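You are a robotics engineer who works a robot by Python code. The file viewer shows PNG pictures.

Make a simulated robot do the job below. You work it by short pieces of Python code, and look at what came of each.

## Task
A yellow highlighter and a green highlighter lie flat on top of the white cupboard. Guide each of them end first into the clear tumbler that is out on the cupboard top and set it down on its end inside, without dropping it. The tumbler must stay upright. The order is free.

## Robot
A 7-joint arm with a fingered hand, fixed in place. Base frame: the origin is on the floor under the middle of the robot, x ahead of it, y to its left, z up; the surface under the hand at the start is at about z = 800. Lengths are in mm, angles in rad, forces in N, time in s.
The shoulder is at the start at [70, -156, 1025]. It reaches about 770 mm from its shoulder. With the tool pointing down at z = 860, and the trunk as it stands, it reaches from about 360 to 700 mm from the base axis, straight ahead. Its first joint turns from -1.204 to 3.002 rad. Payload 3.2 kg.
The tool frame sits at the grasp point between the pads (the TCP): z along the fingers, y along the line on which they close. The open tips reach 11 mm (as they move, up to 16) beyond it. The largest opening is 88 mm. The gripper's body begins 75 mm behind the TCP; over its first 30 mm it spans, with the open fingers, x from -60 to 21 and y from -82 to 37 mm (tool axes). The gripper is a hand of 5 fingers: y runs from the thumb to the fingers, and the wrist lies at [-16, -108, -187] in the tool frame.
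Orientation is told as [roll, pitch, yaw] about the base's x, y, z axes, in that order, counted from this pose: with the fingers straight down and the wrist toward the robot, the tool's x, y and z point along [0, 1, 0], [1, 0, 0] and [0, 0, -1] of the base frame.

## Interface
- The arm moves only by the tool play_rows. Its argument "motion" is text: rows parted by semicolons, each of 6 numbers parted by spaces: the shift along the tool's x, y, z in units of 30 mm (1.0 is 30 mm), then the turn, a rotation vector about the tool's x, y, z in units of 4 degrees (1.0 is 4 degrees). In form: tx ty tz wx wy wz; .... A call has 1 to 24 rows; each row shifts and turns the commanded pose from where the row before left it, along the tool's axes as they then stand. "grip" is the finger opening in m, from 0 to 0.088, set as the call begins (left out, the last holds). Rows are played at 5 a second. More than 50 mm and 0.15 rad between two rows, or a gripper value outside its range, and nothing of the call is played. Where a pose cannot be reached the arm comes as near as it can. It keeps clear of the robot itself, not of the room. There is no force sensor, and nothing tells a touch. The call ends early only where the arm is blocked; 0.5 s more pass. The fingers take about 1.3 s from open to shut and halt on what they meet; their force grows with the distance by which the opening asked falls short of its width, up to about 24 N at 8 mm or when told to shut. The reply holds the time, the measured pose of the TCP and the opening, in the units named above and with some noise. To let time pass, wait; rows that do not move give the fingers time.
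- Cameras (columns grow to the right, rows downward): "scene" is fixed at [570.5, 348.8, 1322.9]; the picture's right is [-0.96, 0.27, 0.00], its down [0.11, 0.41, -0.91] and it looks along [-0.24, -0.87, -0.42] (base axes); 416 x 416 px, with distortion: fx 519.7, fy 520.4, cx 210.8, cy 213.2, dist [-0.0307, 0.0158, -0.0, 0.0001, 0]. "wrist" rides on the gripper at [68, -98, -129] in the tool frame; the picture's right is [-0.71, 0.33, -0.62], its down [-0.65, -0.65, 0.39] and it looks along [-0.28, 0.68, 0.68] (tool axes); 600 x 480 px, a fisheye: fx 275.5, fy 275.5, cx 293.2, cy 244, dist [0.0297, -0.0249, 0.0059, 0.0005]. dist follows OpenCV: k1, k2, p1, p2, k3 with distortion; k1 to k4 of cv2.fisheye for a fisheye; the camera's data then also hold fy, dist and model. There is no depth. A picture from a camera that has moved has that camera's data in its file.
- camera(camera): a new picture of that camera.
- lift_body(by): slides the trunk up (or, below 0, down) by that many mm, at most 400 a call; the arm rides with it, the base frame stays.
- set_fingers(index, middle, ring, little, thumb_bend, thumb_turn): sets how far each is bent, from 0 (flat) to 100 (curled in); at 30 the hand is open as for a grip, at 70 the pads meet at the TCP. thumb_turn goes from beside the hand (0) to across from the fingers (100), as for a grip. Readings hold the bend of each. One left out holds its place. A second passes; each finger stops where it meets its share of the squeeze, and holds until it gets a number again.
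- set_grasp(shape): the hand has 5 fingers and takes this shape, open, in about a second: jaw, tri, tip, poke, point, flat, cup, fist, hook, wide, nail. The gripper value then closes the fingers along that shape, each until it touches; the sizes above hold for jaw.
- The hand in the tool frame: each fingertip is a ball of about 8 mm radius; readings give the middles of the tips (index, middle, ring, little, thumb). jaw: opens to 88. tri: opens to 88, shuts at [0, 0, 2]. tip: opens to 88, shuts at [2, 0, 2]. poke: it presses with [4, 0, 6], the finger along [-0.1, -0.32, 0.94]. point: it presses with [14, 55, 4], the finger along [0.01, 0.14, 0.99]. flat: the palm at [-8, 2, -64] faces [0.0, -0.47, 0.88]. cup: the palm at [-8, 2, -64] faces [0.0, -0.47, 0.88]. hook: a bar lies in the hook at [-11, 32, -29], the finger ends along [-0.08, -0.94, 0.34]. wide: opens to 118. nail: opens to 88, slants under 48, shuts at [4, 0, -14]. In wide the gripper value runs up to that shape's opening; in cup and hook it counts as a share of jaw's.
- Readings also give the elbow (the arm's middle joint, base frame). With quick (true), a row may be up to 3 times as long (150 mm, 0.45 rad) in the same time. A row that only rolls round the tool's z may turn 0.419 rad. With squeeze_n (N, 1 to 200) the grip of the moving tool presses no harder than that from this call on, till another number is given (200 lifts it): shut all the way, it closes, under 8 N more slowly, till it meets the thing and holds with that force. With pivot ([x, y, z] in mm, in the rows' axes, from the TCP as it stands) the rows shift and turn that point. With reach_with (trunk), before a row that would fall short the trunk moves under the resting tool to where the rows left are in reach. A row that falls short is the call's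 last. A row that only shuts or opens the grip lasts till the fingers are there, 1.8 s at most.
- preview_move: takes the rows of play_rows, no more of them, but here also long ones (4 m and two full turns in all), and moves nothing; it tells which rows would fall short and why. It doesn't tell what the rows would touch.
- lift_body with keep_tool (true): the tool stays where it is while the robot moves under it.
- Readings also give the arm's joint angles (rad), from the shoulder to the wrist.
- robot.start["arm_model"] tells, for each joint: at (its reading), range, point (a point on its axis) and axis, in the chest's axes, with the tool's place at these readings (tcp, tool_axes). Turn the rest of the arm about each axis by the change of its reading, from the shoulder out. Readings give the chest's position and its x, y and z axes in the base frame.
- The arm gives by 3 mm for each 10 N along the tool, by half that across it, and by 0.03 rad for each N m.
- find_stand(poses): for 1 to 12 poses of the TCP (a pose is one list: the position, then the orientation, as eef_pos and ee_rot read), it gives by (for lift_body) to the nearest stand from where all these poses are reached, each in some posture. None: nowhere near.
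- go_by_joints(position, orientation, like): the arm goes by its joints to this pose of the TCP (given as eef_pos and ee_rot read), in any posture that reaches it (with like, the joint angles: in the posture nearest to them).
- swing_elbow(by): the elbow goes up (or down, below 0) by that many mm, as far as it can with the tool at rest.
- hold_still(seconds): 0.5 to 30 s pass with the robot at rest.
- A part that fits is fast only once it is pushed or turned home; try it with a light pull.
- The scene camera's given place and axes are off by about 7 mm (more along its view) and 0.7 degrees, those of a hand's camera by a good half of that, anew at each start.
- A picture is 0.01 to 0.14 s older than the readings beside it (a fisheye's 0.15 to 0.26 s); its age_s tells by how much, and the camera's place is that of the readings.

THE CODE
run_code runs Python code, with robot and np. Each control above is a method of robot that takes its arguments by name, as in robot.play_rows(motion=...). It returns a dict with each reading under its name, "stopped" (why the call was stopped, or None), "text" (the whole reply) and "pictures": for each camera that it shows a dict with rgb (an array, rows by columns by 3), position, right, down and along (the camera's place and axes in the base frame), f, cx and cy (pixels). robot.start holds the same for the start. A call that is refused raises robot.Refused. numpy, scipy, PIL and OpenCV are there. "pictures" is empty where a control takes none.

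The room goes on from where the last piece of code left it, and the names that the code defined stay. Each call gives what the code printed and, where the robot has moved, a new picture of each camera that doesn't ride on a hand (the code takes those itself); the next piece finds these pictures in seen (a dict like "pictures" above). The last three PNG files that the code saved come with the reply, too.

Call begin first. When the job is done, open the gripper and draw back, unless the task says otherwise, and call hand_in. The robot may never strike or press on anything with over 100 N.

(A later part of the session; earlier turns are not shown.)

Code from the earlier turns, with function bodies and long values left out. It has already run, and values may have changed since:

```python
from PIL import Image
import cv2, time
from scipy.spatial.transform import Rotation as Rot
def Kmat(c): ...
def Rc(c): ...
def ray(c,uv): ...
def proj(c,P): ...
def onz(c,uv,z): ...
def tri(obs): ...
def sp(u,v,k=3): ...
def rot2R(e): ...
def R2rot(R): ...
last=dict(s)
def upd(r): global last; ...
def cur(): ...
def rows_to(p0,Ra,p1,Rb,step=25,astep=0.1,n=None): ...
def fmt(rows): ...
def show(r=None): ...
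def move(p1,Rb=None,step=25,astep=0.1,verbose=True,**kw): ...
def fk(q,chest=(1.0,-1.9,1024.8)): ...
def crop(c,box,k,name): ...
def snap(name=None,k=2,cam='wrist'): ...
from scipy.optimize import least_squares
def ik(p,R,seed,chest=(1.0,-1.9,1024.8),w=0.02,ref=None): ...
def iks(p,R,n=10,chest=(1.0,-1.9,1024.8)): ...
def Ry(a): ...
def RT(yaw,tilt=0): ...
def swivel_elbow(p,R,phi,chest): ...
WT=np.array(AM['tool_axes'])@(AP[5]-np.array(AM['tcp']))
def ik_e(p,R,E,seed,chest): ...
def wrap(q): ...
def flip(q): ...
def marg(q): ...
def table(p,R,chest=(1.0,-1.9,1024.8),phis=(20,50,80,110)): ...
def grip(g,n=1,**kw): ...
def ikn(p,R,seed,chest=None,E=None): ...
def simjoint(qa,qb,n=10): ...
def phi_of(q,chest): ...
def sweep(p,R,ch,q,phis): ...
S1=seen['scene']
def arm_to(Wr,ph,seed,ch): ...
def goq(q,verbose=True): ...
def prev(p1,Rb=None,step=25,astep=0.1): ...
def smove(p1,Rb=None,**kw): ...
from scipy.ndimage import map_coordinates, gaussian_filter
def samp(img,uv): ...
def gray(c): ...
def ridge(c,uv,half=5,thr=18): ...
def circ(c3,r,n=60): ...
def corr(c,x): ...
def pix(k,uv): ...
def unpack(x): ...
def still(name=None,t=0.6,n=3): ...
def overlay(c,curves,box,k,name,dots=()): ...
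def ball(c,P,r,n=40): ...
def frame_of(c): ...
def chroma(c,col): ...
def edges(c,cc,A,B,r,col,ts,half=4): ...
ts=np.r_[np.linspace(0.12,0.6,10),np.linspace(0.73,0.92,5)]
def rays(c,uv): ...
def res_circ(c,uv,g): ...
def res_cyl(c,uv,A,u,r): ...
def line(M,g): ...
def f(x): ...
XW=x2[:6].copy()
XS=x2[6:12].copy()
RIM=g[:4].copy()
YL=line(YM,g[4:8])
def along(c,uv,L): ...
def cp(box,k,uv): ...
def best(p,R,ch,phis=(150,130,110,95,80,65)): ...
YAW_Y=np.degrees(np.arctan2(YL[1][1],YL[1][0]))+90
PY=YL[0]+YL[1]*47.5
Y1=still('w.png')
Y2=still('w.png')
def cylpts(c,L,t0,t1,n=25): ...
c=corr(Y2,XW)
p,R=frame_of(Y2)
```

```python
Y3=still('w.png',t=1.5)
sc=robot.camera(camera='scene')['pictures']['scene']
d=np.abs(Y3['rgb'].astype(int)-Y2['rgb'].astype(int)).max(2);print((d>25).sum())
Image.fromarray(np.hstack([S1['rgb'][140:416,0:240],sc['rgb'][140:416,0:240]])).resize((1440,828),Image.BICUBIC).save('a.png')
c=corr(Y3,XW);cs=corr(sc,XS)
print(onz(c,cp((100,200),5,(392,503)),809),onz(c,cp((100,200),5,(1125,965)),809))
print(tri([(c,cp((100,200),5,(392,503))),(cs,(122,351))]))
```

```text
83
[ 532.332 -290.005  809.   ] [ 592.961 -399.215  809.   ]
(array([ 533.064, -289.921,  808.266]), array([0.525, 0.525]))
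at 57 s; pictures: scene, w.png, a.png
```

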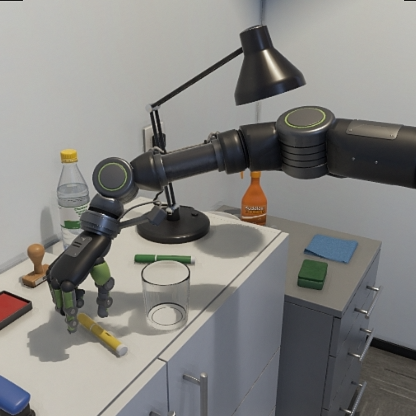

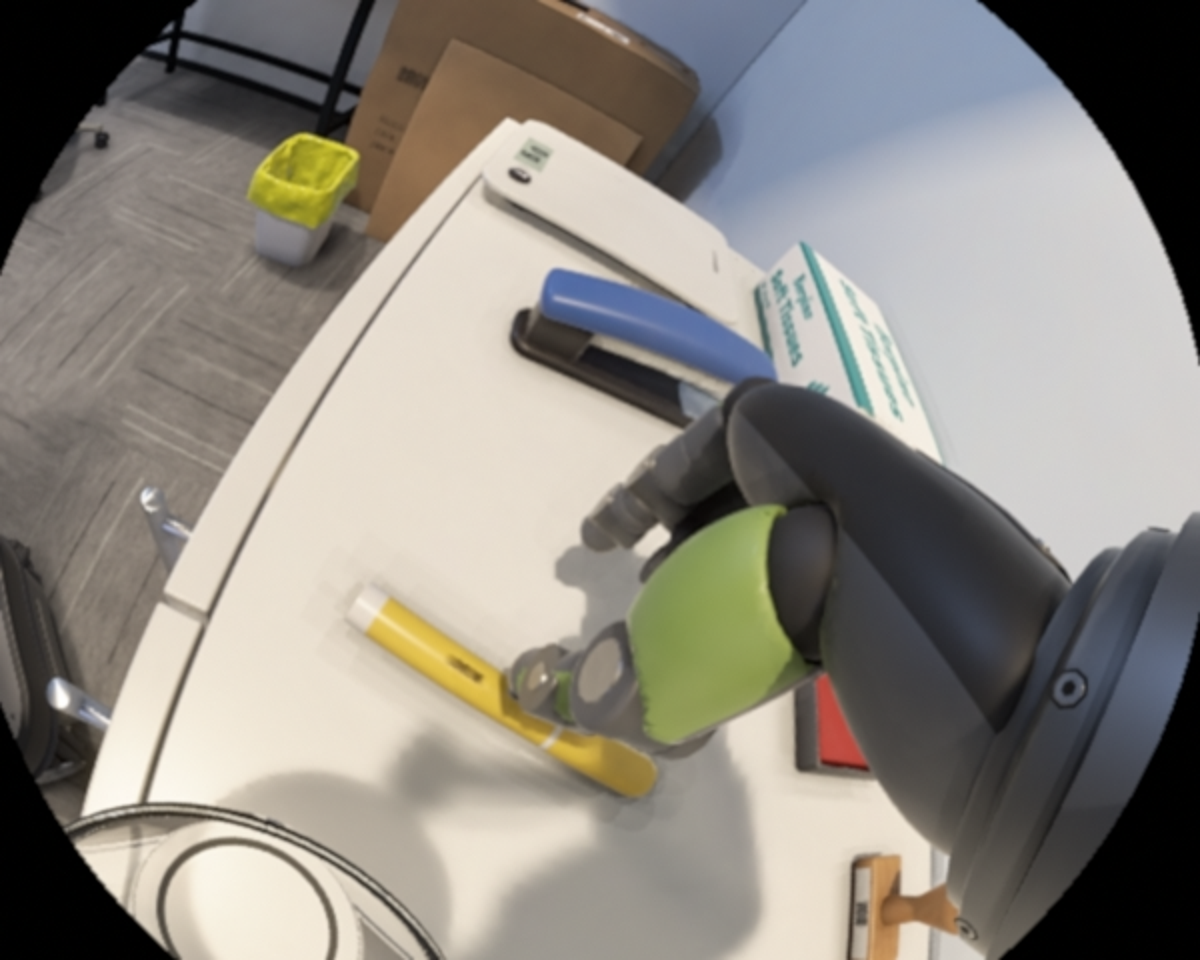

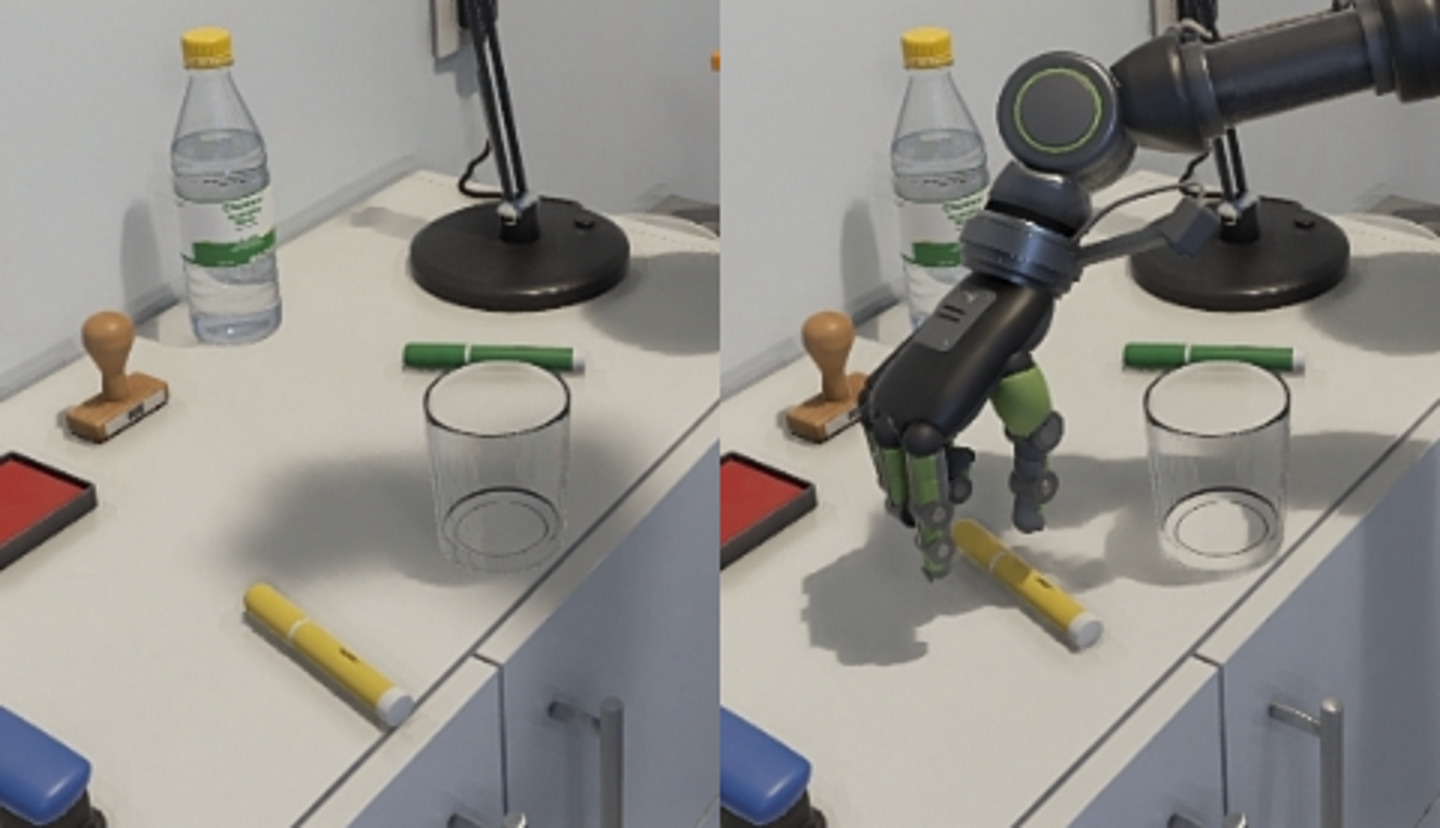

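```python
YA=np.array([532.6,-290,809.]);YB=np.array([592.2,-397.8,809.]);u=(YB-YA)/np.linalg.norm(YB-YA)
YAW_Y=np.degrees(np.arctan2(u[1],u[0]))+90;PY=YA+u*110;print(YAW_Y,PY)
best((PY[0],PY[1],811),RT(YAW_Y,5),(1,-2,1050))
smove([582,-330,870],RT(YAW_Y,5),verbose=False)
r=upd(robot.lift_body(by=-50,keep_tool=True));show()
smove([PY[0],PY[1],855],RT(YAW_Y,5),step=15)
Y4=still('w.png');print(frame_of(Y4)[0],Y4['pose'][0])
c=corr(Y4,XW);p,R=frame_of(Y4)
overlay(c,[(cylpts(c,(YA,u,7.4),0,123),'blue')]+[(ball(c,p+R@t,8),'red') for t in Y4['tips'][[0,4]]],(100,200,340,400),5,'a.png')
```

```text
28.937139331671965 [ 585.823 -386.267  809.   ]
   best m 0.65 ph 150 [ 1.88  0.78  0.31  0.68  0.13 -0.98 -1.26] elb [ 253. -325. 1082.] wr [ 507. -467.  996.] [(130, 0.65), (110, 0.65)]
t 59.2 pos [581.6, -328.8, 870.7] rot [0.092, -0.004, 0.504] gap 38.0 stopped None 
 q [1.787, 1.115, 1.22, 1.096, -0.951, -0.988, -0.677] elbow [202.6, -366.2, 1079.0] chest [1.6, -2.0, 1061.3] 
 bend [52.0, 93.0, 95.0, 96.0, 54.0, 100.0] tips [[-0.4, 27.5, 1.9], [-9.7, -1.6, -39.8], [-28.0, -4.2, -46.7], [-41.8, -6.6, -53.8], [0.3, -28.2, 3.5]]
t 60.3 pos [587.7, -387.1, 854.5] rot [0.084, -0.003, 0.503] gap 38.0 stopped None 
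 q [1.677, 1.009, 1.253, 0.74, -0.798, -1.087, -0.939] elbow [225.1, -351.0, 1069.8] chest [1.8, -2.2, 1061.3] 
 bend [52.0, 93.0, 95.0, 96.0, 54.0, 100.0] tips [[-0.4, 27.5, 1.9], [-9.7, -1.6, -39.8], [-28.0, -4.2, -46.7], [-41.8, -6.6, -53.8], [0.3, -28.2, 3.5]]
[ 586.763 -385.42   854.67 ] [ 587.6 -386.9  854.4]
at 61 s; pictures: scene, w.png, a.png
```

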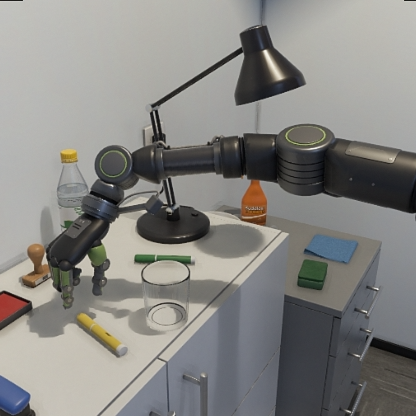

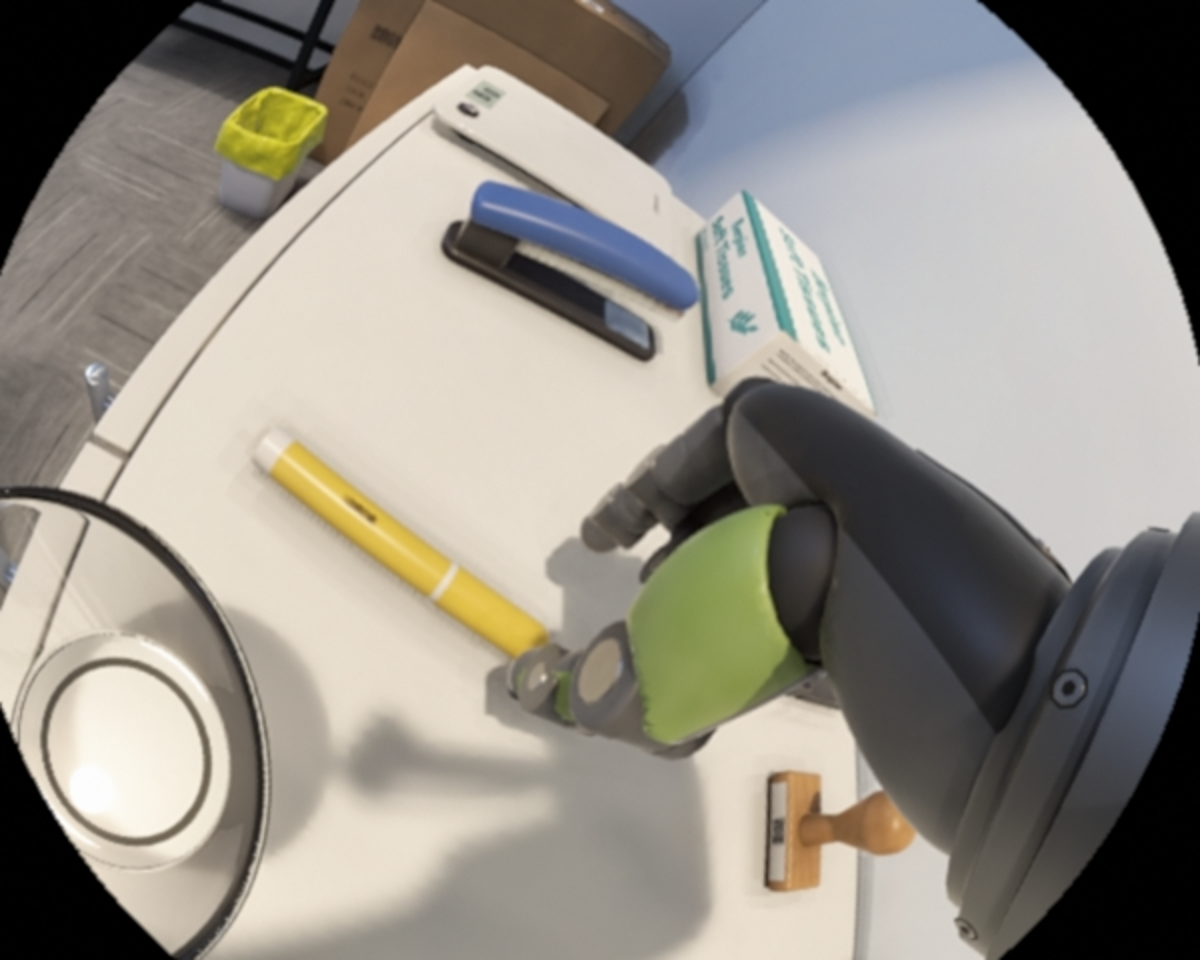

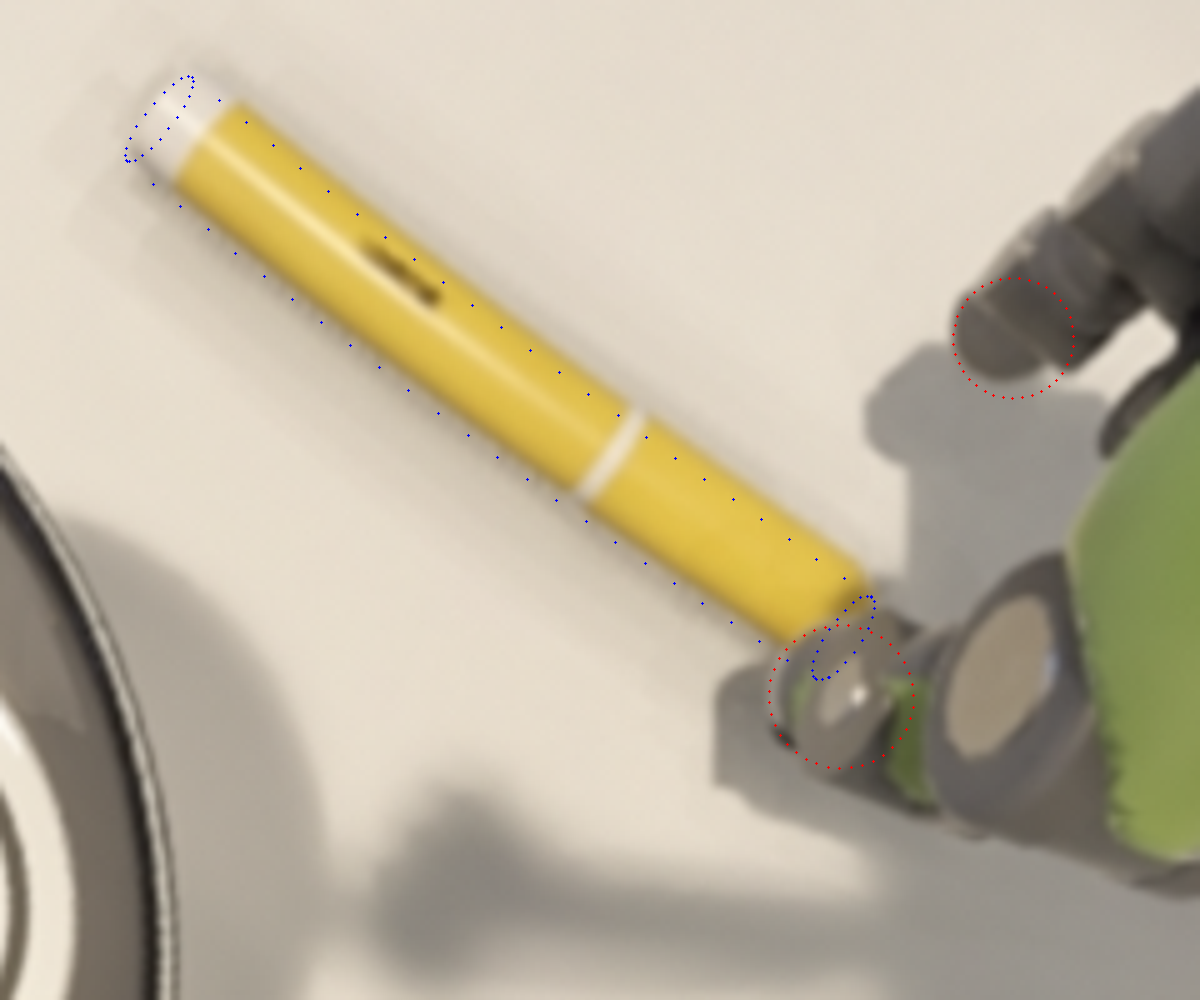

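```python
def fitline(obs,A0,u0,zprior=(808.7,1.5),rprior=(7.4,0.3)):
    a0=np.arctan2(u0[1],u0[0])
    def f(g_):
        return np.r_[np.concatenate([res_cyl(c,uv,*line(A0,g_))/0.5/np.sqrt(len(uv)/4) for c,uv in obs]),(g_[2]-zprior[0])/zprior[1],(g_[3]-rprior[0])/rprior[1]]
    so=least_squares(f,[a0,0,808.7,7.4],loss='soft_l1');print('fit',np.degrees(so.x[0]),so.x[1:],'rms',np.sqrt(np.mean(so.fun**2)));return line(A0,so.x)
sc=seen['scene'];cs=corr(sc,XS);c4=corr(Y4,XW);c3=corr(Y3,XW)
obs=[(c4,edges(Y4,c4,YA,YB,7.4,'y',ts[:-1])),(c3,edges(Y3,c3,YA,YB,7.4,'y',np.linspace(0.1,0.4,8))),(cs,edges(sc,cs,YA,YB,7.4,'y',ts,half=3))]
print([len(o[1]) for o in obs])
YL=fitline(obs,YA,u,zprior=(808.7,5),rprior=(7.4,1))
YL=fitline(obs,YA,u)
tb=[along(c4,cp((100,200),5,uv),YL) for uv in [(242,103),(177,180),(643,412),(583,497)]];print(tb)
t0=np.mean(np.array(tb)-np.array([7.8,7.8,79,79]));YW=YL[0]+YL[1]*t0;print('white end',YW)
YAW_Y=np.degrees(np.arctan2(YL[1][1],YL[1][0]))+90;PY=YW+YL[1]*109.5;print(PY,YAW_Y)
Rg=RT(YAW_Y,5);PIN=np.array([0.8,-0.3,2.4])
def goto_cam(ptarget,R,ref,**kw):
    # ptarget in the camera-implied frame; ref: a still picture taken at the present pose
    off=np.array(ref['pose'][0])-frame_of(ref)[0]
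    return smove(np.array(ptarget)+off,R,**kw)
goto_cam(PY-Rg@PIN+[0,0,14],Rg,Y4,step=8)
Y5=still('w.png');print(frame_of(Y5)[0],Y5['pose'][0],PY-Rg@PIN)
c=corr(Y5,XW);p,R=frame_of(Y5)
overlay(c,[(cylpts(c,(YW,YL[1],7.4),0,123),'blue')]+[(ball(c,p+R@t,8),'red') for t in Y5['tips'][[0,4]]],(100,180,340,380),5,'a.png')
```

```text
[28, 16, 30]
fit -59.85216268870854 [ -0.64  811.046   7.404] rms 0.5279525619995115
fit -59.856334420664375 [ -0.604 810.942   7.406] rms 0.5537311623172535
[np.float64(8.785433982190497), np.float64(7.937509236270135), np.float64(79.47350966381194), np.float64(79.34641451116575)]
white end [ 532.321 -290.723  810.942]
[ 587.309 -385.416  810.942] 30.143665579335625
t 62.2 pos [588.3, -387.5, 830.3] rot [0.09, 0.006, 0.527] gap 38.0 stopped None 
 q [1.59, 0.941, 1.267, 0.621, -0.731, -1.1, -1.03] elbow [239.0, -341.4, 1055.4] chest [1.6, -2.1, 1061.3] 
 bend [52.0, 93.0, 95.0, 96.0, 54.0, 100.0] tips [[-0.4, 27.5, 1.9], [-9.7, -1.6, -39.8], [-28.0, -4.2, -46.7], [-41.8, -6.6, -53.8], [0.3, -28.2, 3.5]]
[ 588.274 -385.131  828.441] [ 588.3 -387.6  830.3] [ 588.074 -386.135  813.263]
at 63 s; pictures: scene, w.png, a.png
```

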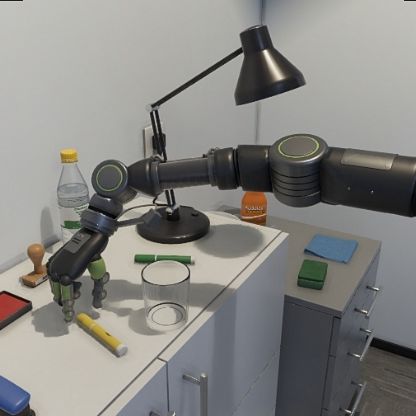

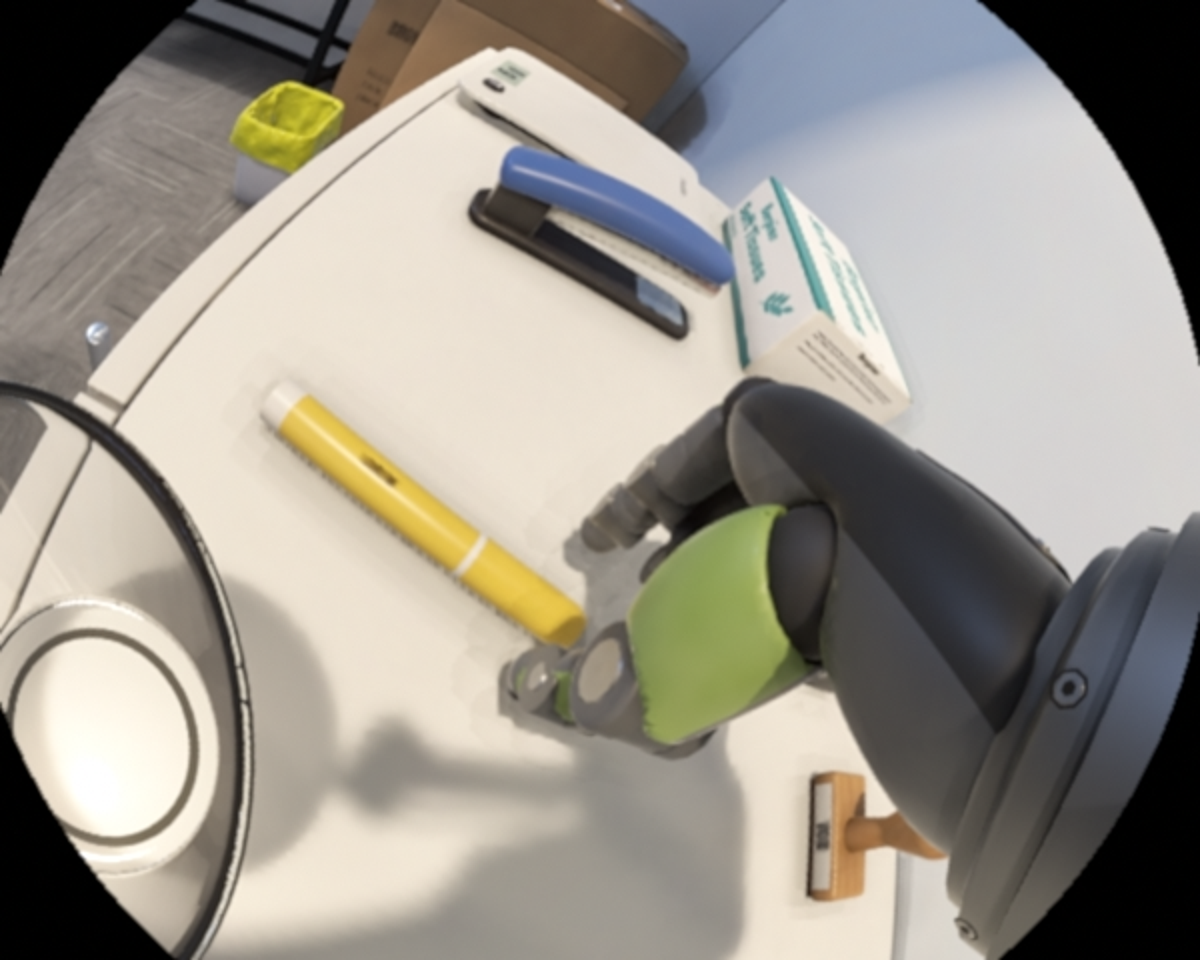

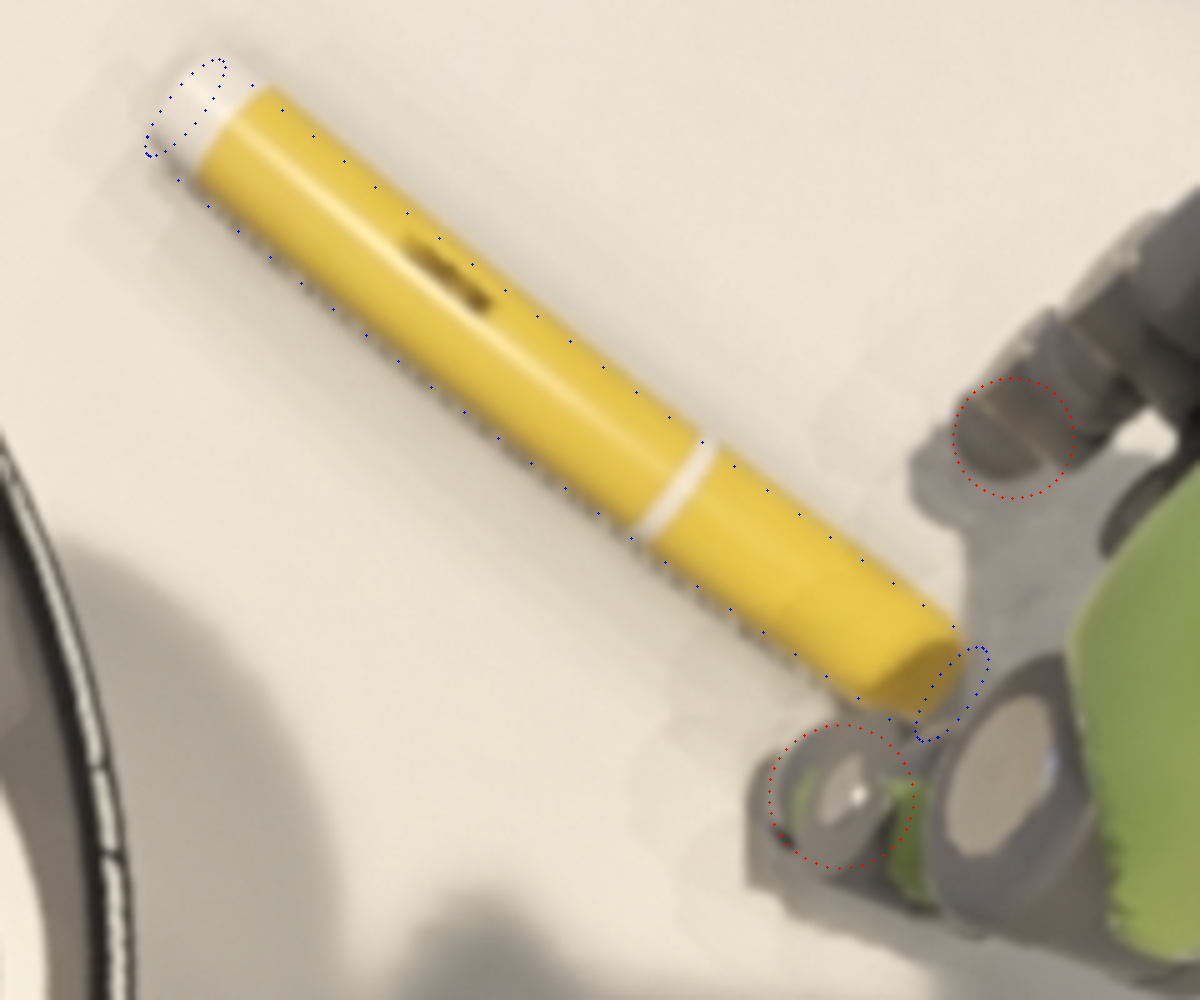

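```python
def rel(d,rv=(0,0,0),n=1,**kw):
    # shift d and turn rv (both base frame) relative to the commanded pose
    p0,Ra=cur();Rb=Rot.from_rotvec(rv).as_matrix()@Ra
    r=upd(robot.play_rows(motion=fmt(rows_to(p0,Ra,p0+np.array(d,float),Rb,n=n)),**kw))
    if r['stopped']: print('STOPPED',r['text'])
    return r
PY=YW+YL[1]*107.5;tgt=PY-Rg@PIN;d=tgt-frame_of(Y5)[0];print(d)
rel([d[0],d[1],-8],n=2)
log=[]
def probe(box=(230,230,350,370)):
    c=still(t=0.5,n=2);log.append(c);print('camTCP',frame_of(c)[0].round(1),'read',last['eef_pos'],'tips',last['fingertips'][0],last['fingertips'][4],'gap',last['finger_gap']);return c
probe()
for dz in (-4,-2,-2):
    rel([0,0,dz]);probe()
def strip(cs,box,k,name):
    im=np.hstack([c['rgb'][box[1]:box[3],box[0]:box[2]] for c in cs]);Image.fromarray(im).resize((im.shape[1]*k,im.shape[0]*k),Image.BICUBIC).save(name)
strip(log,(235,240,325,370),4,'a.png')
crop(robot.camera(camera='scene')['pictures']['scene'],(30,260,150,370),8,'b.png')
```

```text
[ -1.204   0.725 -15.178]
camTCP [ 586.4 -386.1  820.6] read [585.9, -386.0, 820.1] tips [-0.4, 27.5, 1.9] [0.3, -28.2, 3.5] gap 38.0
camTCP [ 585.6 -385.4  816.6] read [586.6, -386.8, 815.9] tips [-0.4, 27.5, 1.9] [0.3, -28.2, 3.5] gap 38.0
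camTCP [ 585.6 -385.5  813.3] read [585.8, -386.8, 814.7] tips [-0.4, 27.5, 1.9] [0.3, -28.2, 3.5] gap 38.0
camTCP [ 586.8 -386.2  812.2] read [586.2, -385.4, 811.1] tips [-0.4, 27.5, 1.9] [0.3, -28.2, 3.5] gap 38.2
at 67 s; pictures: scene, a.png, b.png
```

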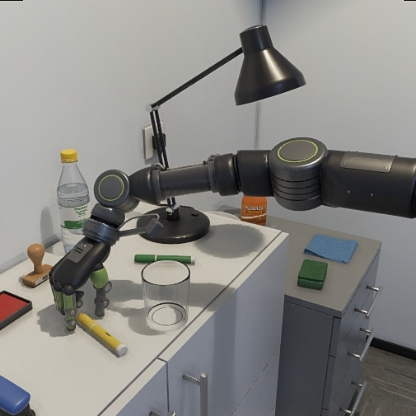

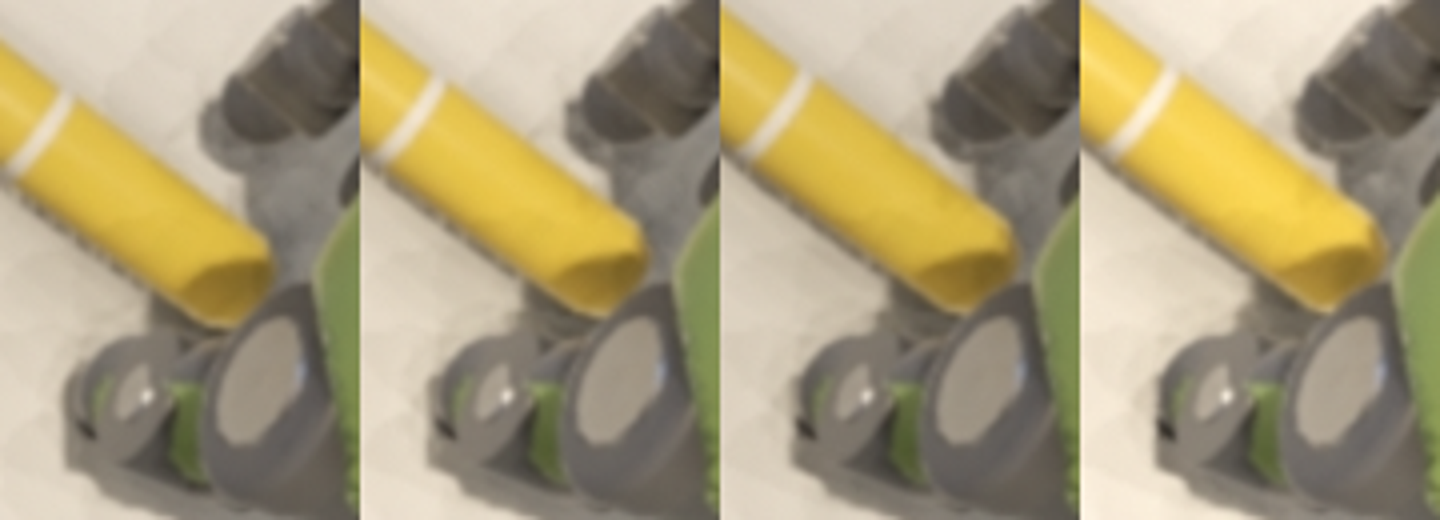

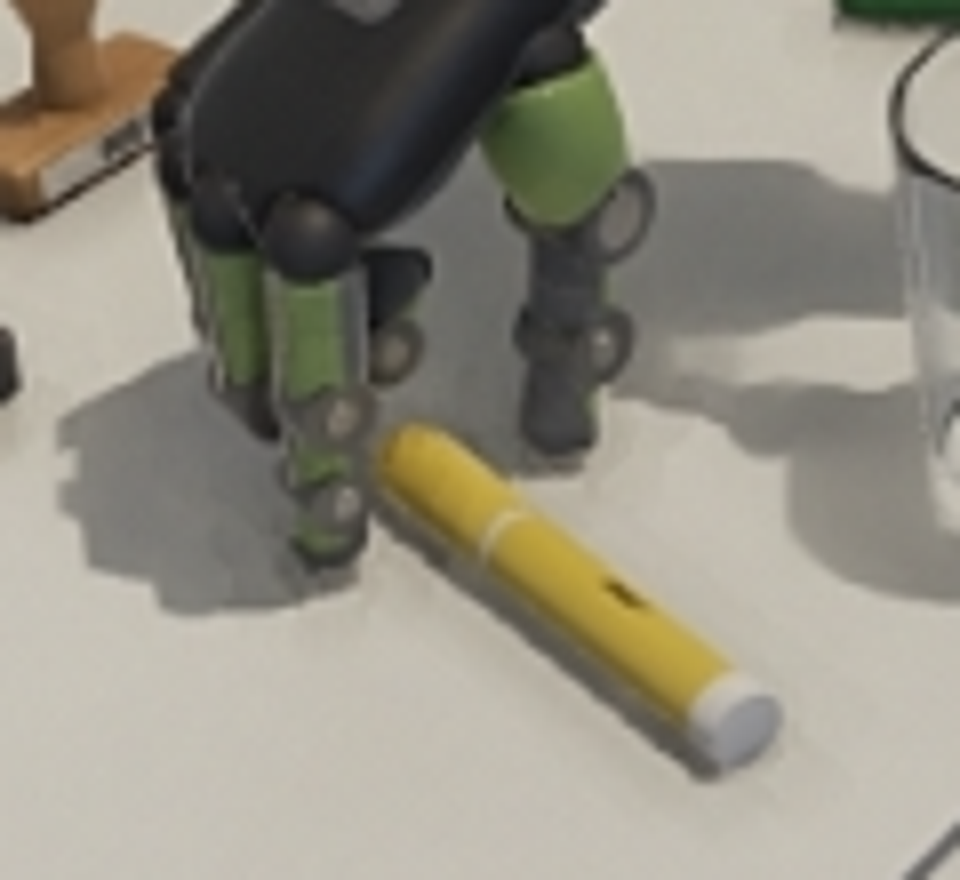

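```python
def shift(a,b,box):
    A=gaussian_filter(gray(a),0.7).astype(np.float32);B=gaussian_filter(gray(b),0.7).astype(np.float32)
    T=A[box[1]:box[3],box[0]:box[2]];Wm=np.array([[1,0,box[0]],[0,1,box[1]]],np.float32)
    cc,Wm=cv2.findTransformECC(T,B,Wm,cv2.MOTION_TRANSLATION,(3,100,1e-6),None,1)
    return (Wm[:,2]-np.array(box[:2])).round(2)
def report(a,b): print('  band',shift(a,b,(228,245,275,290)),'stamp',shift(a,b,(405,380,460,455)),'stapler',shift(a,b,(240,60,360,170)),'thumb',shift(a,b,(256,322,300,360)),'index',shift(a,b,(290,245,325,278)))
for a,b in zip(log[1:-1],log[2:]): report(a,b)
for dz in (-1.5,-1.5):
    rel([0,0,dz]);probe();report(log[-2],log[-1])
strip(log[-4:],(235,240,325,370),4,'a.png')
crop(robot.camera(camera='scene')['pictures']['scene'],(30,260,150,370),8,'b.png')
```

```text
band [ 1.56 -0.94] stamp [2.23 0.21] stapler [ 0.95 -1.53] thumb [ 0.04 -0.01] index [ 0.18 -0.18]
  band [ 1.24 -0.71] stamp [1.9  0.33] stapler [ 0.79 -1.37] thumb [-0.02  0.03] index [ 0.25 -0.28]
camTCP [ 586.6 -386.3  812.1] read [586.0, -385.5, 810.9] tips [-0.4, 27.5, 1.9] [-0.8, -27.2, 1.6] gap 39.4
  band [ 0.31 -0.11] stamp [ 0.19 -0.11] stapler [ 0.24 -0.13] thumb [0.39 0.77] index [0.01 0.  ]
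camTCP [ 585.6 -386.7  809.5] read [586.6, -385.9, 810.9] tips [-0.4, 27.5, 1.9] [0.0, -29.0, 1.7] gap 39.7
  band [-1.03 -0.51] stamp [-0.31 -0.14] stapler [-0.5  -0.76] thumb [-0.56 -0.18] index [ 0.08 -0.09]
at 69 s; pictures: scene, a.png, b.png
```

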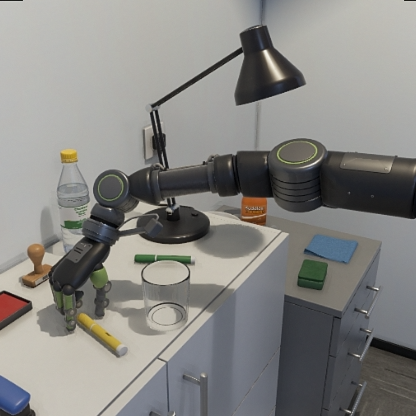

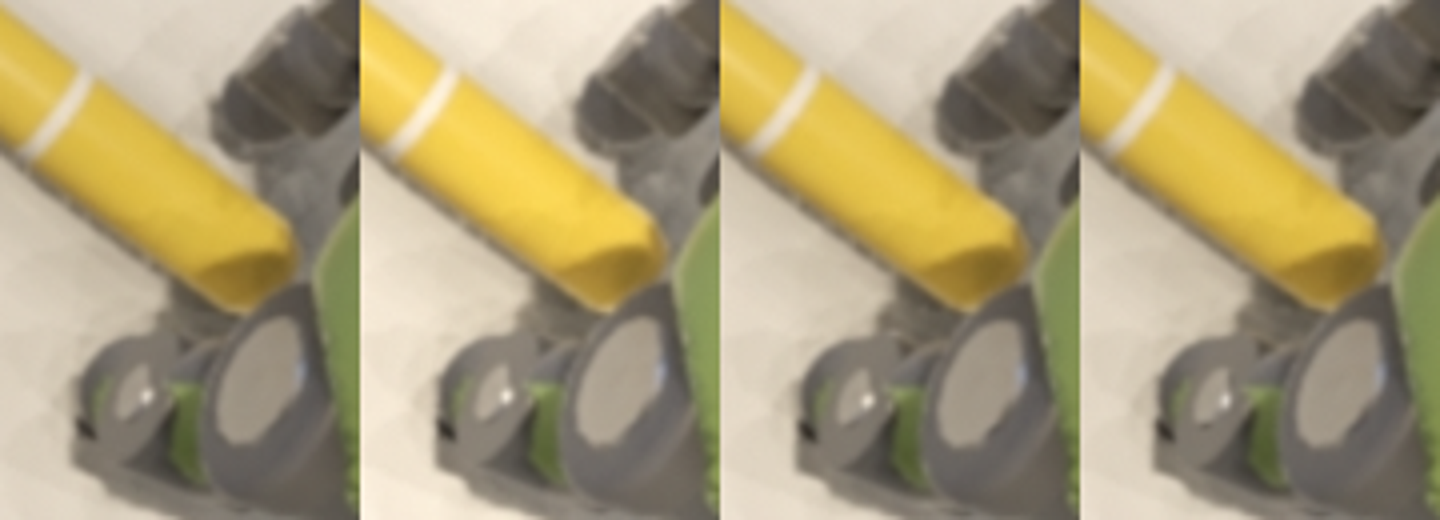

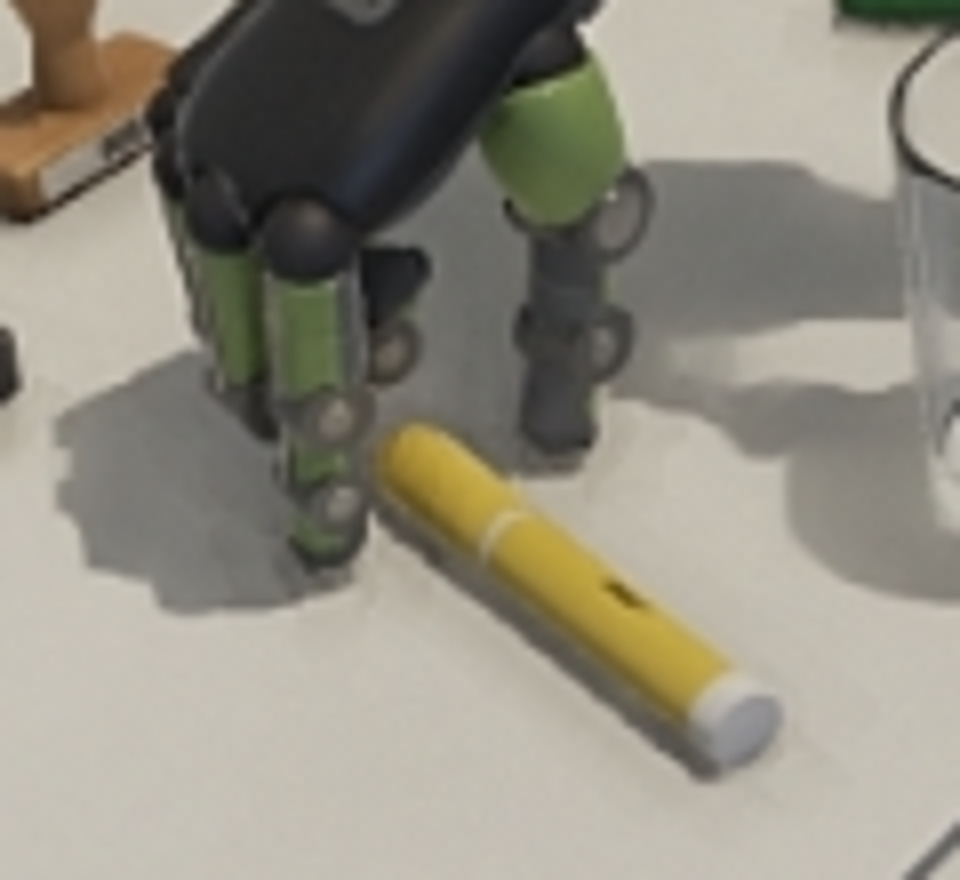

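```python
rel([0,0,3.0]);probe();report(log[3],log[-1])
r=grip(0.0,1,squeeze_n=7);show()
probe()
Image.fromarray(log[-1]['rgb']).resize((1200,960),Image.BICUBIC).save('w.png')
crop(robot.camera(camera='scene')['pictures']['scene'],(30,260,150,370),8,'b.png')
```

```text
camTCP [ 587.4 -385.7  812.1] read [587.0, -386.3, 811.5] tips [-0.4, 27.5, 1.9] [-0.5, -28.3, 3.2] gap 39.5
  band [-1.26  0.63] stamp [-0.72  0.58] stapler [-0.54  0.25] thumb [0.59 1.78] index [-0.02  0.05]
t 72.2 pos [587.1, -386.3, 811.5] rot [0.09, 0.005, 0.525] gap 10.1 stopped None 
 q [1.553, 0.941, 1.264, 0.623, -0.705, -1.07, -1.052] elbow [239.8, -338.7, 1049.6] chest [0.4, -2.2, 1062.4] 
 bend [65.0, 97.0, 98.0, 99.0, 64.0, 100.0] tips [[2.3, 12.9, 0.9], [-9.7, -1.8, -45.3], [-27.6, -3.3, -51.4], [-40.7, -7.2, -55.5], [-1.1, -15.1, 1.6]]
camTCP [ 587.4 -385.6  812.1] read [587.0, -386.3, 811.5] tips [2.3, 12.9, 0.9] [-1.1, -15.1, 1.6] gap 10.1
at 73 s; pictures: scene, w.png, b.png
```

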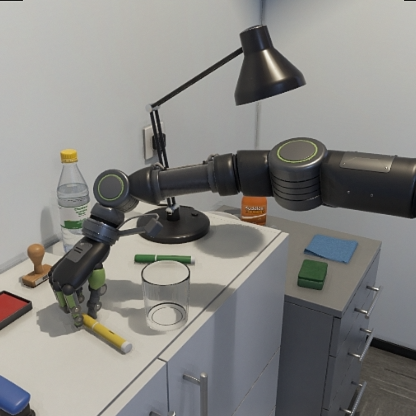

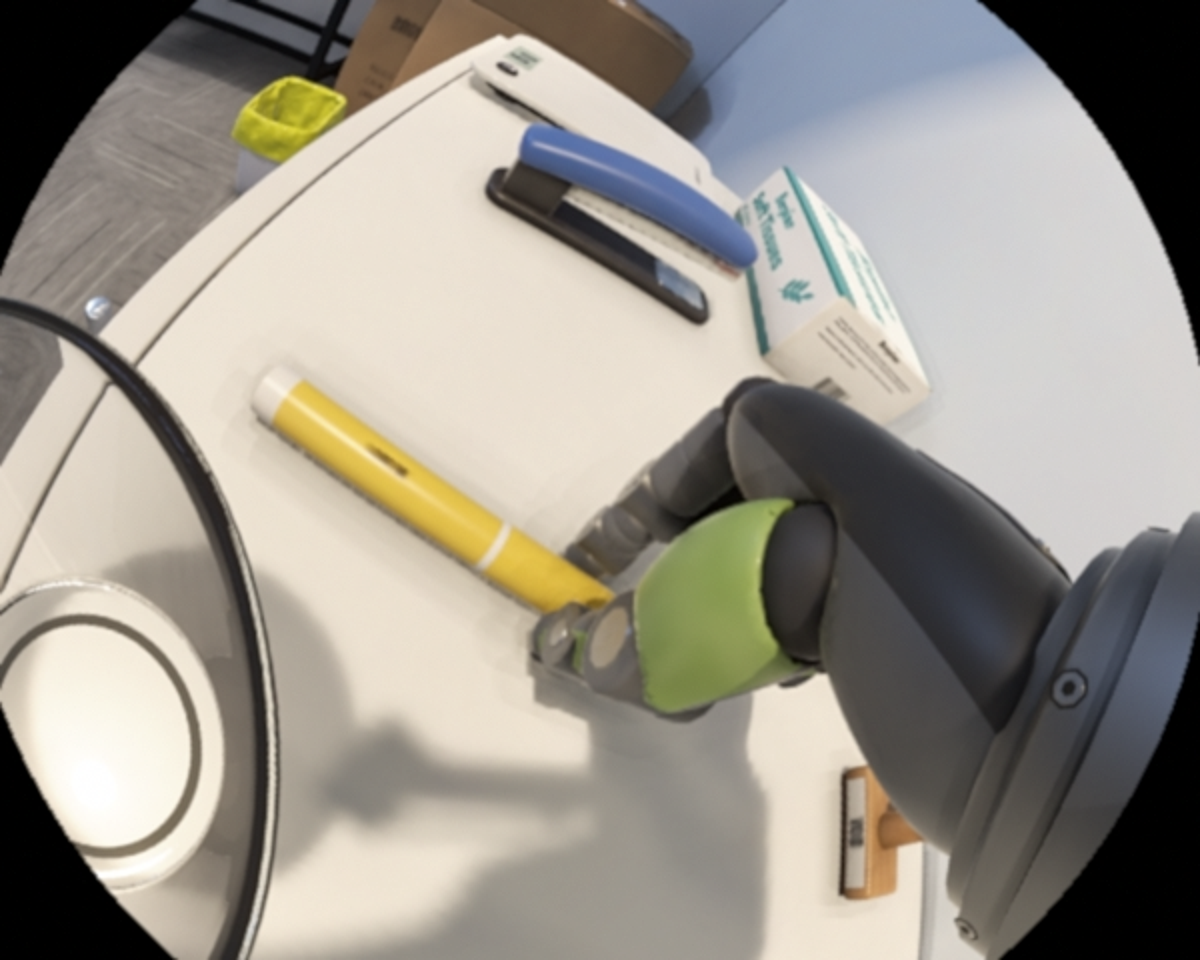

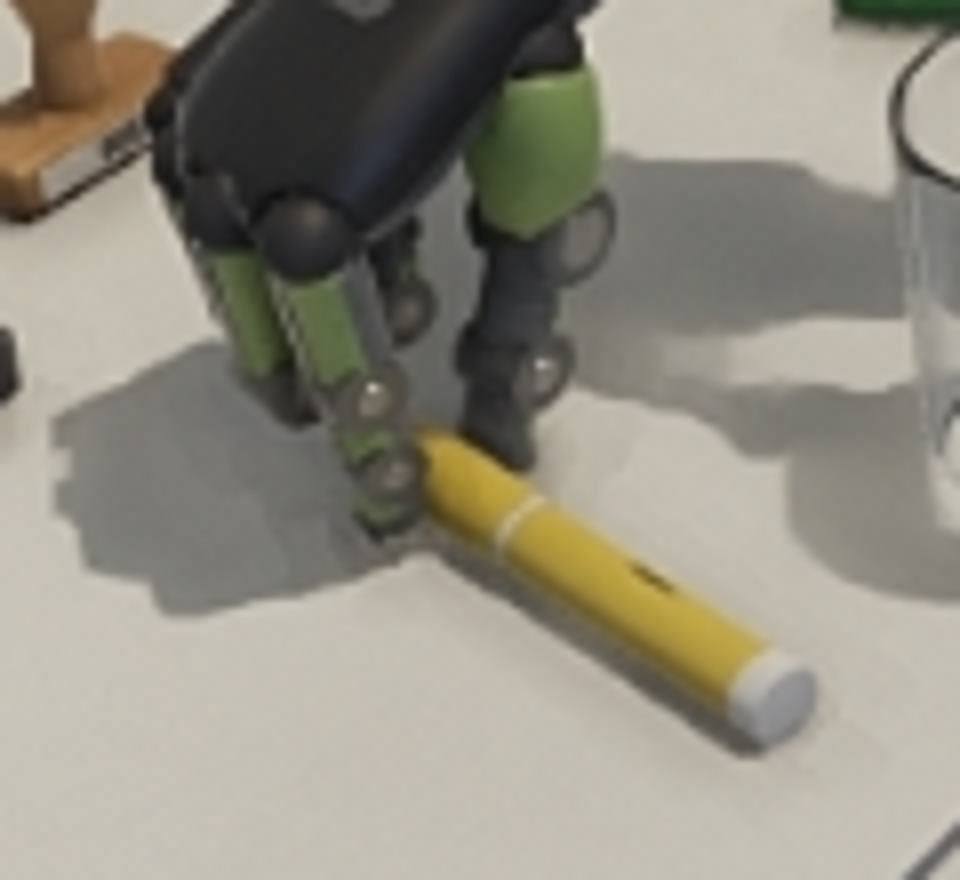

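```python
rel([0,0,20],n=5);probe()
Image.fromarray(log[-1]['rgb']).resize((1200,960),Image.BICUBIC).save('w.png')
crop(robot.camera(camera='scene')['pictures']['scene'],(30,260,150,370),8,'b.png')
print(shift(log[-2],log[-1],(122,180,160,220)),shift(log[-2],log[-1],(232,255,262,292)))
```

```text
camTCP [ 585.3 -384.3  830.7] read [586.9, -384.4, 832.2] tips [2.3, 12.9, 0.9] [0.4, -15.9, 1.4] gap 10.1
[-0.63  4.11] [-2.95  2.91]
at 75 s; pictures: scene, w.png, b.png
```

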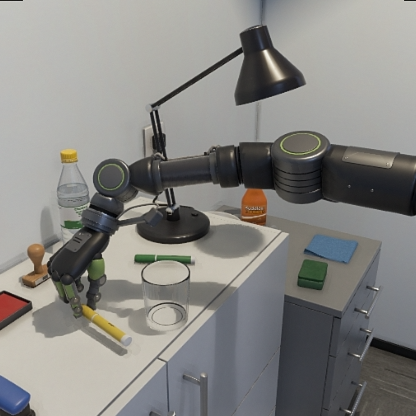

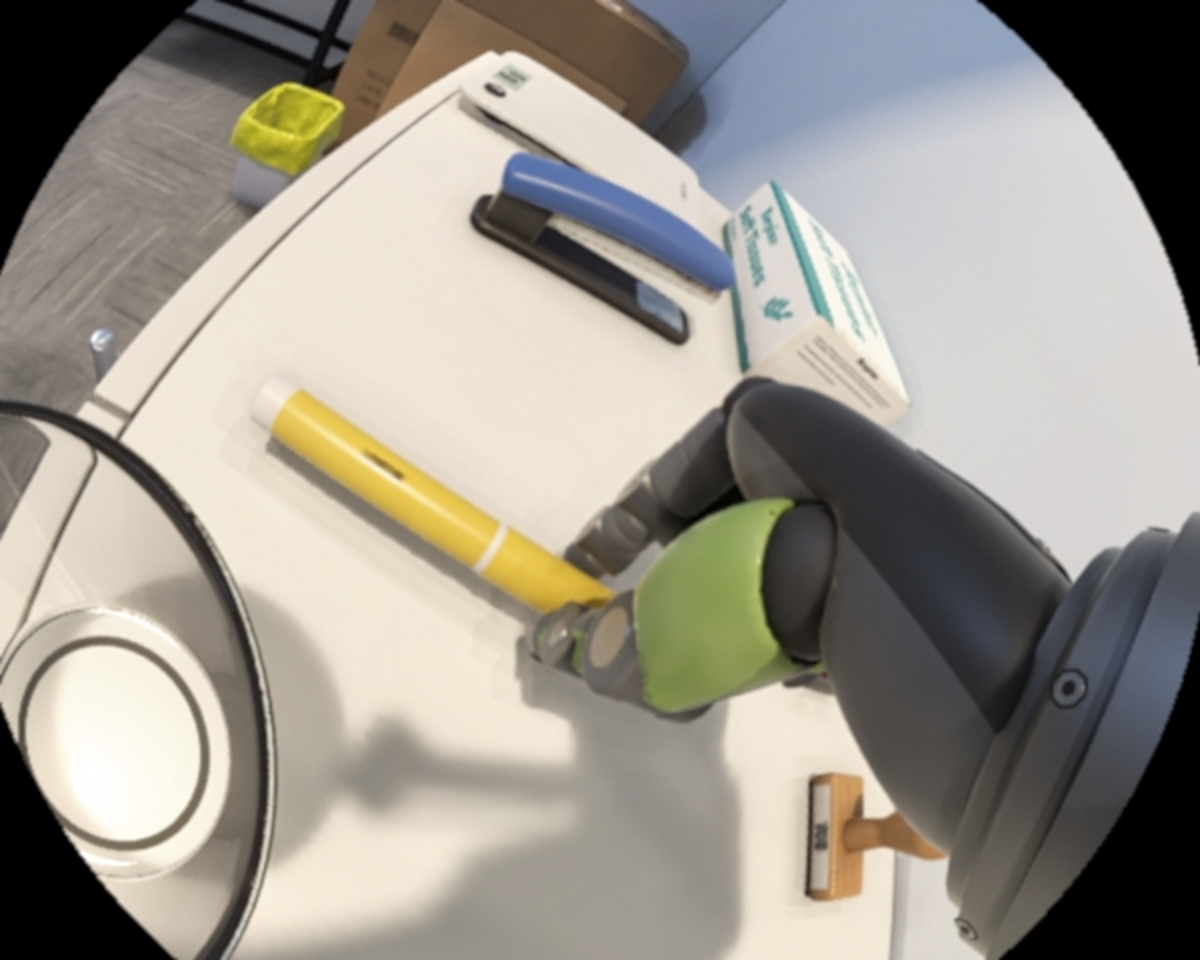

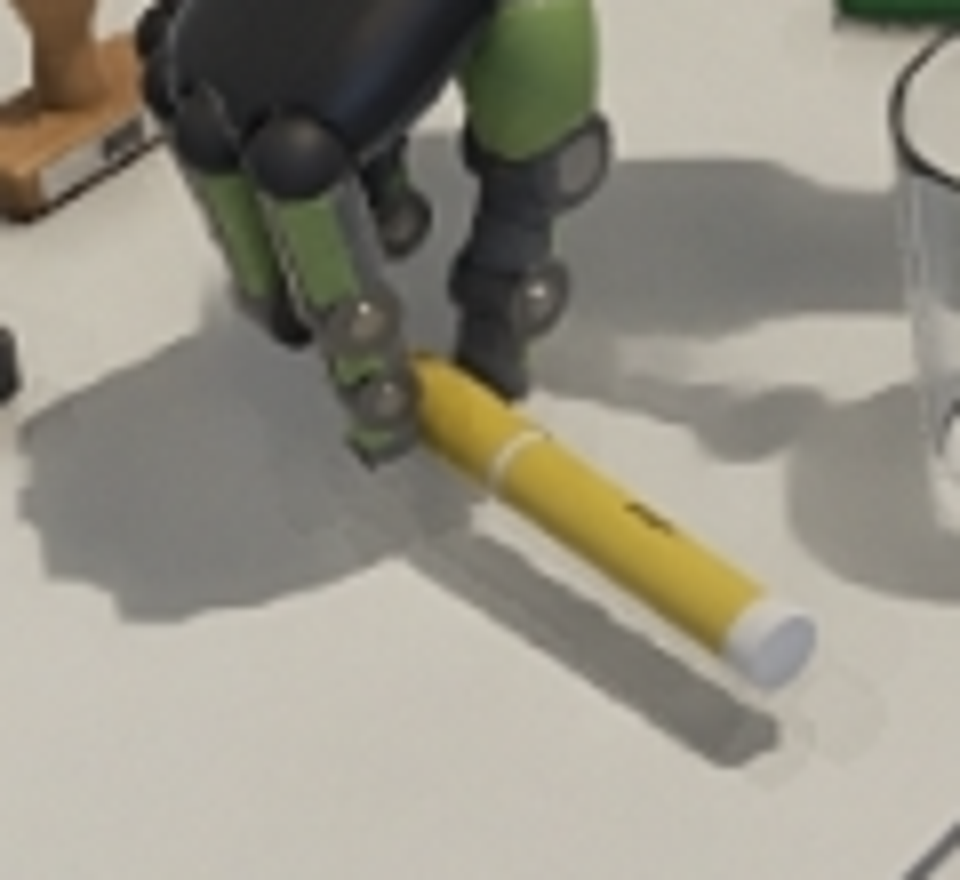

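```python
upd(robot.hold_still(seconds=2));probe()
print(shift(log[-2],log[-1],(122,180,160,220)),shift(log[-2],log[-1],(232,255,262,292)))
strip(log[-3:],(110,170,330,340),2,'a.png')
```

```text
camTCP [ 585.3 -384.3  830.6] read [586.9, -384.4, 832.1] tips [2.8, 13.3, 2.0] [0.4, -15.9, 1.4] gap 10.4
[ 2.   -2.14] [ 0.1  -1.17]
at 77 s; pictures: scene, a.png
```

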